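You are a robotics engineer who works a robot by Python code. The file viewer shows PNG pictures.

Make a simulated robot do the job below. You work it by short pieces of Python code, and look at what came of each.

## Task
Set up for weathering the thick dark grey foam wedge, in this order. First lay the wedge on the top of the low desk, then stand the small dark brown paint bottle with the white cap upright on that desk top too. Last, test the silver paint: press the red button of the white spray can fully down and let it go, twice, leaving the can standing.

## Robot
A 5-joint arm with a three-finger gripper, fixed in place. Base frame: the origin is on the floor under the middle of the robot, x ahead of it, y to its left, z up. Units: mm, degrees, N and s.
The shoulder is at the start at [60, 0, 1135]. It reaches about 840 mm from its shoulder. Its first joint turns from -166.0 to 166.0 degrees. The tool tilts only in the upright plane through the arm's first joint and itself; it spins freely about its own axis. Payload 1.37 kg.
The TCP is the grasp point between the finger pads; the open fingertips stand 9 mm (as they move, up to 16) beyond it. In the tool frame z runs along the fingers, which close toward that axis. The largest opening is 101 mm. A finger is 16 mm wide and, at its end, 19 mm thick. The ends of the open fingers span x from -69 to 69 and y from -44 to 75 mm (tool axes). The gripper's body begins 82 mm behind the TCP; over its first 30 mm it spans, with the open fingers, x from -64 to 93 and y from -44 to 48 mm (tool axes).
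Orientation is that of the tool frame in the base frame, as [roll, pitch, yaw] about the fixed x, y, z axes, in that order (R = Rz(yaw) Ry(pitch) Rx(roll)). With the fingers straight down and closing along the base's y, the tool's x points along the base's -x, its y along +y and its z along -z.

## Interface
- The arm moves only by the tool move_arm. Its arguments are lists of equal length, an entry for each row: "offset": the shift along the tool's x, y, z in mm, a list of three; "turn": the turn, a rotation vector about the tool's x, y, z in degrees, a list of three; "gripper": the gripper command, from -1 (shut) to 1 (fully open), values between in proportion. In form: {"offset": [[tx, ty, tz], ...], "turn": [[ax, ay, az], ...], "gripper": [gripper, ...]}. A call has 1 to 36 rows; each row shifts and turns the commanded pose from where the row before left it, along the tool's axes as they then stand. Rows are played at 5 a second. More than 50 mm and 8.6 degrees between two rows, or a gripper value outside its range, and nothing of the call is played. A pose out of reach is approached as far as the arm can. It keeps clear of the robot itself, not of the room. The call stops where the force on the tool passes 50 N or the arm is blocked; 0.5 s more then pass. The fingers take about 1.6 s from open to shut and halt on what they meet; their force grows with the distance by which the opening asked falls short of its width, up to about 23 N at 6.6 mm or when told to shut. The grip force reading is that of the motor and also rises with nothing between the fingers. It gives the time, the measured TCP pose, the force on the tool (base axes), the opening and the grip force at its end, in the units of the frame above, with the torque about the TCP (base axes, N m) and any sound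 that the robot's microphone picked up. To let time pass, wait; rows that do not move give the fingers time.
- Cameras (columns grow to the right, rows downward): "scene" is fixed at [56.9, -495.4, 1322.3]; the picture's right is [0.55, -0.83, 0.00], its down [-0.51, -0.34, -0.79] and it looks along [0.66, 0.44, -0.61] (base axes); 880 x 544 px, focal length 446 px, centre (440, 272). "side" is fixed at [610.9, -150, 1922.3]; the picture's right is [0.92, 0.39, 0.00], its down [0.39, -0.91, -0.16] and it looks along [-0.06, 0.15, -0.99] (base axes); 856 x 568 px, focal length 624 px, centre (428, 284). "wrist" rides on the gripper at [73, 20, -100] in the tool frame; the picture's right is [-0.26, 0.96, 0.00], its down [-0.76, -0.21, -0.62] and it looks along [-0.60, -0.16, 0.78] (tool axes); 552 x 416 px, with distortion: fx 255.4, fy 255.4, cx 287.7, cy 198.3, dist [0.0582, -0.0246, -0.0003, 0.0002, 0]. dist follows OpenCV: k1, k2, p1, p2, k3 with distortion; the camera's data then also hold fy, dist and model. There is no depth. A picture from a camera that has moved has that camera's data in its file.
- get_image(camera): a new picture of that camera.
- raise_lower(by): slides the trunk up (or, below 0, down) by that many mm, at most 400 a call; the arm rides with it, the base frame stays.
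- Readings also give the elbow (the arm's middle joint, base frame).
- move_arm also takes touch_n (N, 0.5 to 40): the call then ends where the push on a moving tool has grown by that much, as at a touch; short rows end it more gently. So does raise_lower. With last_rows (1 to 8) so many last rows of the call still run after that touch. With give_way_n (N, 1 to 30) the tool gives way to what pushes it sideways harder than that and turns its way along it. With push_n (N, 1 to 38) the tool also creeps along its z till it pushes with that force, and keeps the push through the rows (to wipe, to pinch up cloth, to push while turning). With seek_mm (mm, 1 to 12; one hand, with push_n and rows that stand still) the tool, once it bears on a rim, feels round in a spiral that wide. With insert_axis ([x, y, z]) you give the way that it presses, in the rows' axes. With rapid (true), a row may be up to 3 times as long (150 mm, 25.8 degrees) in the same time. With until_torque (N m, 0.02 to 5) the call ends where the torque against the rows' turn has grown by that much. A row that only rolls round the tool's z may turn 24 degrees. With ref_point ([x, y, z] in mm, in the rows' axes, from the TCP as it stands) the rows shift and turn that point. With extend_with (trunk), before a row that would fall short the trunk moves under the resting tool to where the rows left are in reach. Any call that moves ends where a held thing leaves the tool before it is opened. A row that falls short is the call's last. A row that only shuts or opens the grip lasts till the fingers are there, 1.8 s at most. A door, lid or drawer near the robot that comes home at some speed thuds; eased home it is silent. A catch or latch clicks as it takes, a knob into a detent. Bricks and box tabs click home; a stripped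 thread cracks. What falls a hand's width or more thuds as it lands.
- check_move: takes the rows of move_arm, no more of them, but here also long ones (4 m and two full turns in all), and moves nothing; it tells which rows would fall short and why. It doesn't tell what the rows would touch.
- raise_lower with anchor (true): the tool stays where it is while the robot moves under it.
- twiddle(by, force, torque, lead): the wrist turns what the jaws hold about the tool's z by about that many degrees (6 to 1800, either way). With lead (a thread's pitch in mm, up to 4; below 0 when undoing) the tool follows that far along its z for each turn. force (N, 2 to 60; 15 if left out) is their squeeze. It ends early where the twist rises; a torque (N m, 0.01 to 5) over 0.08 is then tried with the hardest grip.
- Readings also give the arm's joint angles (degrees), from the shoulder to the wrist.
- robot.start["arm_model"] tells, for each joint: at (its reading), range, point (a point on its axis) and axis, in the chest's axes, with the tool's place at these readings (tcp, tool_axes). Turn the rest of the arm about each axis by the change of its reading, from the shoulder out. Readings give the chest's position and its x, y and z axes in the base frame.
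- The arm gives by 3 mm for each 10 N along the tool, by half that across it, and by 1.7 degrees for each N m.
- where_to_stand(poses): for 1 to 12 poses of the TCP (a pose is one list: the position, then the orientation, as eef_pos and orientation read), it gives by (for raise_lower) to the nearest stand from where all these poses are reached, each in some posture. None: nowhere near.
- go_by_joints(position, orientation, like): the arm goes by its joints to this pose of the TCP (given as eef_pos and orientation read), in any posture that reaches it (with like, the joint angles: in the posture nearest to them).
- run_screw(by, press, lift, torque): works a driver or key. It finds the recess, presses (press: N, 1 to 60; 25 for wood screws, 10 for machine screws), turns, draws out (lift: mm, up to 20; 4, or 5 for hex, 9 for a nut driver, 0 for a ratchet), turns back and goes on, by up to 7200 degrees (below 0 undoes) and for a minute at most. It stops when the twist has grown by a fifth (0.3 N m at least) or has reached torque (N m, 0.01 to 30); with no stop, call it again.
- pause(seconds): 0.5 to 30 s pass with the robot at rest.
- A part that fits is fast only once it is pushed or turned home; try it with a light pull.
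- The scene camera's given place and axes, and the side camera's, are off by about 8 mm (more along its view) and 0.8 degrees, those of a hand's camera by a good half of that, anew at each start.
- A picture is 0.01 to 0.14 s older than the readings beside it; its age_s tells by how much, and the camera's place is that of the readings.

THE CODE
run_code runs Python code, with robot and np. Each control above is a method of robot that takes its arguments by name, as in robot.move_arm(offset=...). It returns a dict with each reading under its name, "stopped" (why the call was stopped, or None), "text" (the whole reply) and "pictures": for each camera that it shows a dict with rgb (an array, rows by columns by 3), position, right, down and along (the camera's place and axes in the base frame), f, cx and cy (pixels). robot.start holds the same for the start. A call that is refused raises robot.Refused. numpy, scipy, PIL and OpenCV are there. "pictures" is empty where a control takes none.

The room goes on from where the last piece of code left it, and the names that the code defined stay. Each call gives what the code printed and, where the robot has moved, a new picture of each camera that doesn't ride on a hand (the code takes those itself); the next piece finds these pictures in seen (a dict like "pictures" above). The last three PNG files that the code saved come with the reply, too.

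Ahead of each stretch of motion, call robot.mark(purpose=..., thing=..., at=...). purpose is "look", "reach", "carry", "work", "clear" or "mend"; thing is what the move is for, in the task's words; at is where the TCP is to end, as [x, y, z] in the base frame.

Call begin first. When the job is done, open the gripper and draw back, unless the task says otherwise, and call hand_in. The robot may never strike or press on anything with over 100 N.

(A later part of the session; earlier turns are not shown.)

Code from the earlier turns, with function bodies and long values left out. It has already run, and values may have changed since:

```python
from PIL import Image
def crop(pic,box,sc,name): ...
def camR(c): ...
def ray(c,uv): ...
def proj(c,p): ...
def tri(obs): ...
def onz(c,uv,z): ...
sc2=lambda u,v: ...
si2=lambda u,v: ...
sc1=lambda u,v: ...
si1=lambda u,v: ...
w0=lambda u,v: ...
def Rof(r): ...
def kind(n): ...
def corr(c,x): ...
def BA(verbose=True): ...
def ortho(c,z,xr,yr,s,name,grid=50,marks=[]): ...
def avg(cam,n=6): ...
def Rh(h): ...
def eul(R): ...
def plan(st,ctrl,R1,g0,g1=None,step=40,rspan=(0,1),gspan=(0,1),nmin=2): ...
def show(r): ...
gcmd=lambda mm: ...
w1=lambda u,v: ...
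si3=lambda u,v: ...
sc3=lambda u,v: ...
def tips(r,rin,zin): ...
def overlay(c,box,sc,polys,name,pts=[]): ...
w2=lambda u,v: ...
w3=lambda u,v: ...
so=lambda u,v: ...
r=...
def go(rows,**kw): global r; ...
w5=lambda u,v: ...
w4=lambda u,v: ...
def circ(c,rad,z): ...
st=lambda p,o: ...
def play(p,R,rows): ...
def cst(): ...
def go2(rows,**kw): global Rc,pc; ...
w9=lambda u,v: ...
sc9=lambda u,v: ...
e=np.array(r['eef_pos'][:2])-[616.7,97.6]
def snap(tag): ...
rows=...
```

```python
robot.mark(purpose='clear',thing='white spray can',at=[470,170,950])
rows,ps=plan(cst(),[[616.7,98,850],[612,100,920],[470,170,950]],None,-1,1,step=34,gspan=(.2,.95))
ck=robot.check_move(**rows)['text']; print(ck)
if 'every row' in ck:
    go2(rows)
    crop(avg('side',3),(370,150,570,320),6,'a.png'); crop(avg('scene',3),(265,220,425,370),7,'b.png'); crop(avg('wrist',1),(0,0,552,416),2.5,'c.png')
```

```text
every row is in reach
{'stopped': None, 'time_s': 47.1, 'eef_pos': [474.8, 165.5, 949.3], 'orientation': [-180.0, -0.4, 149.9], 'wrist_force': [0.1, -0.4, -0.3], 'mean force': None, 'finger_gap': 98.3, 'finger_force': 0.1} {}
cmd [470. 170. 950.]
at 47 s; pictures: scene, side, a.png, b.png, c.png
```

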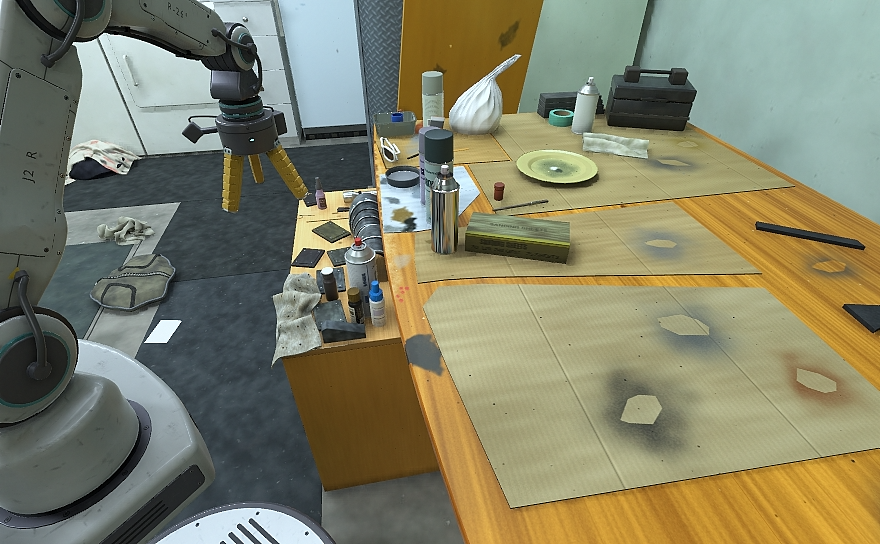

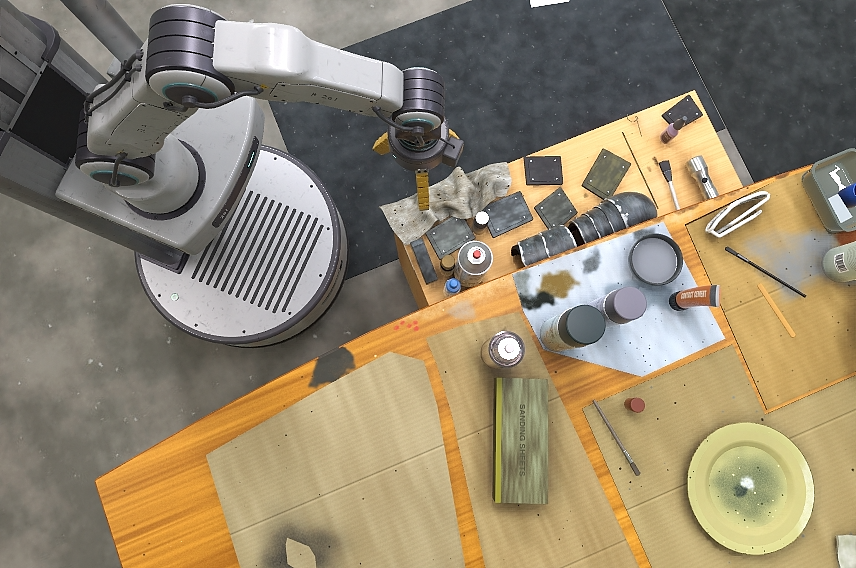

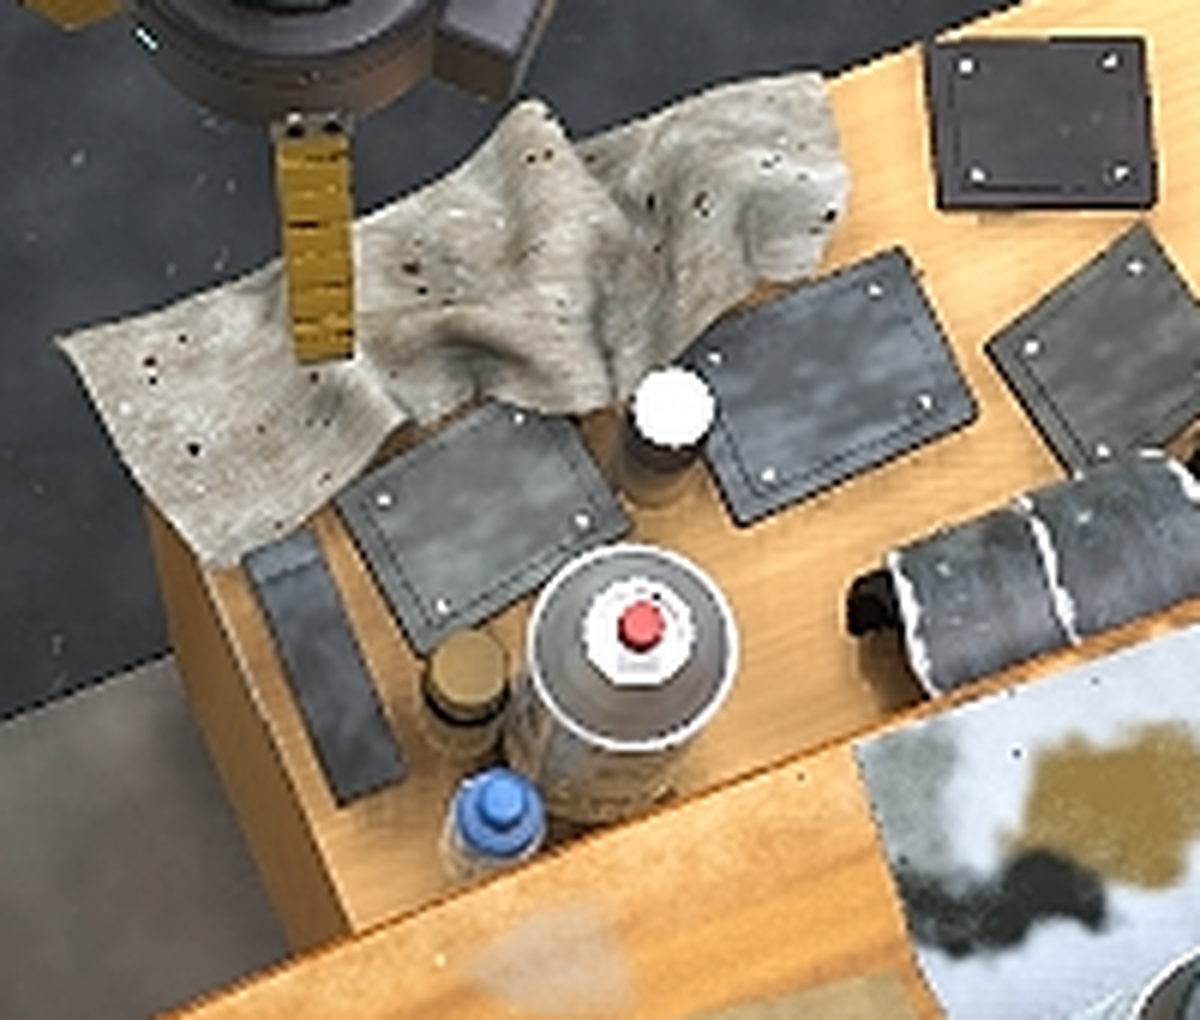

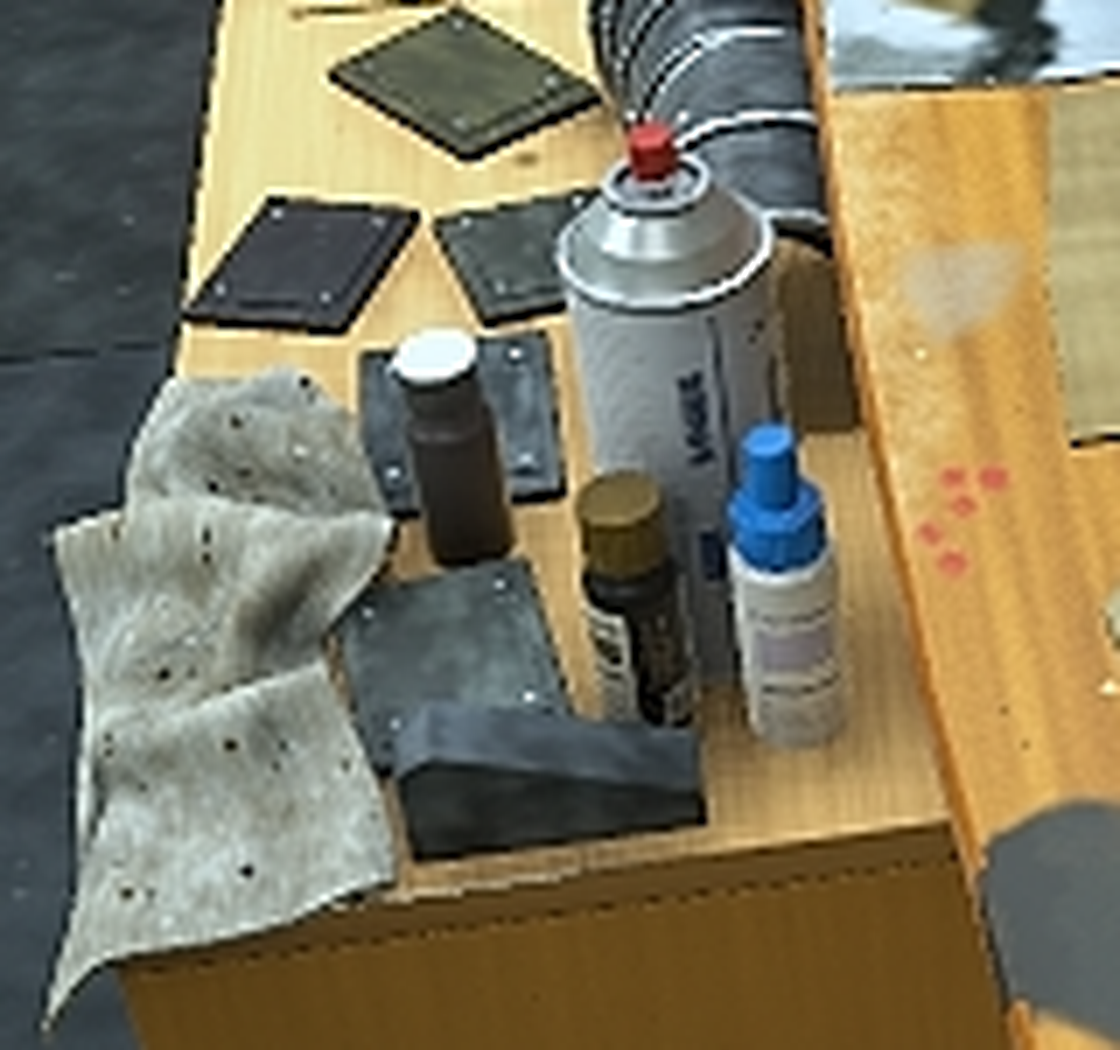

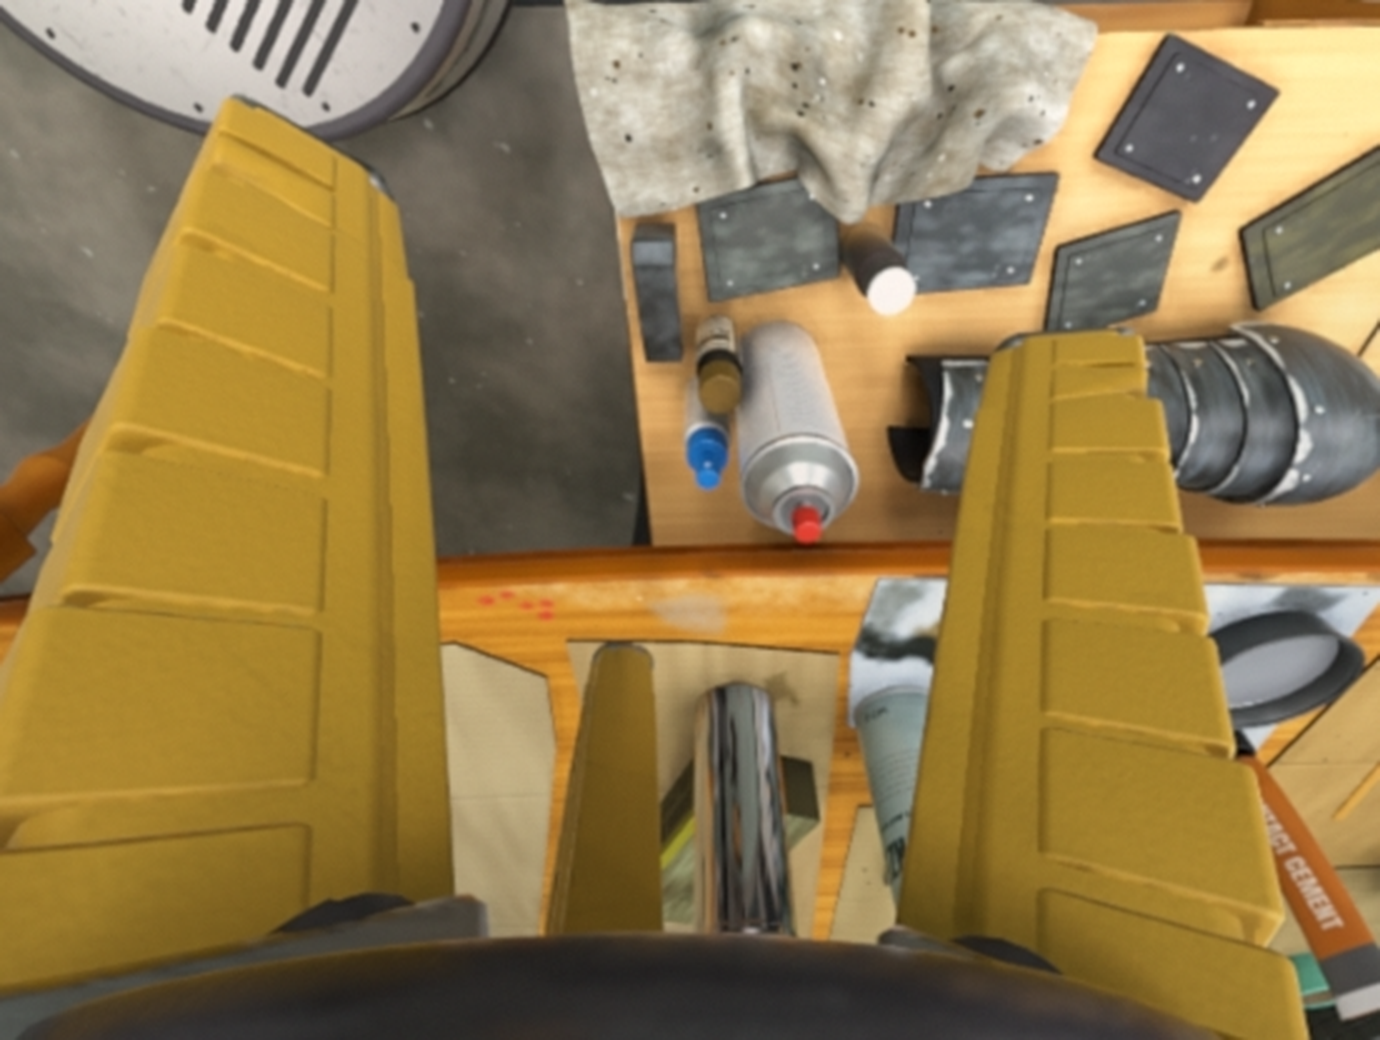

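Request:
hand_in()

```text
Handed in.
```

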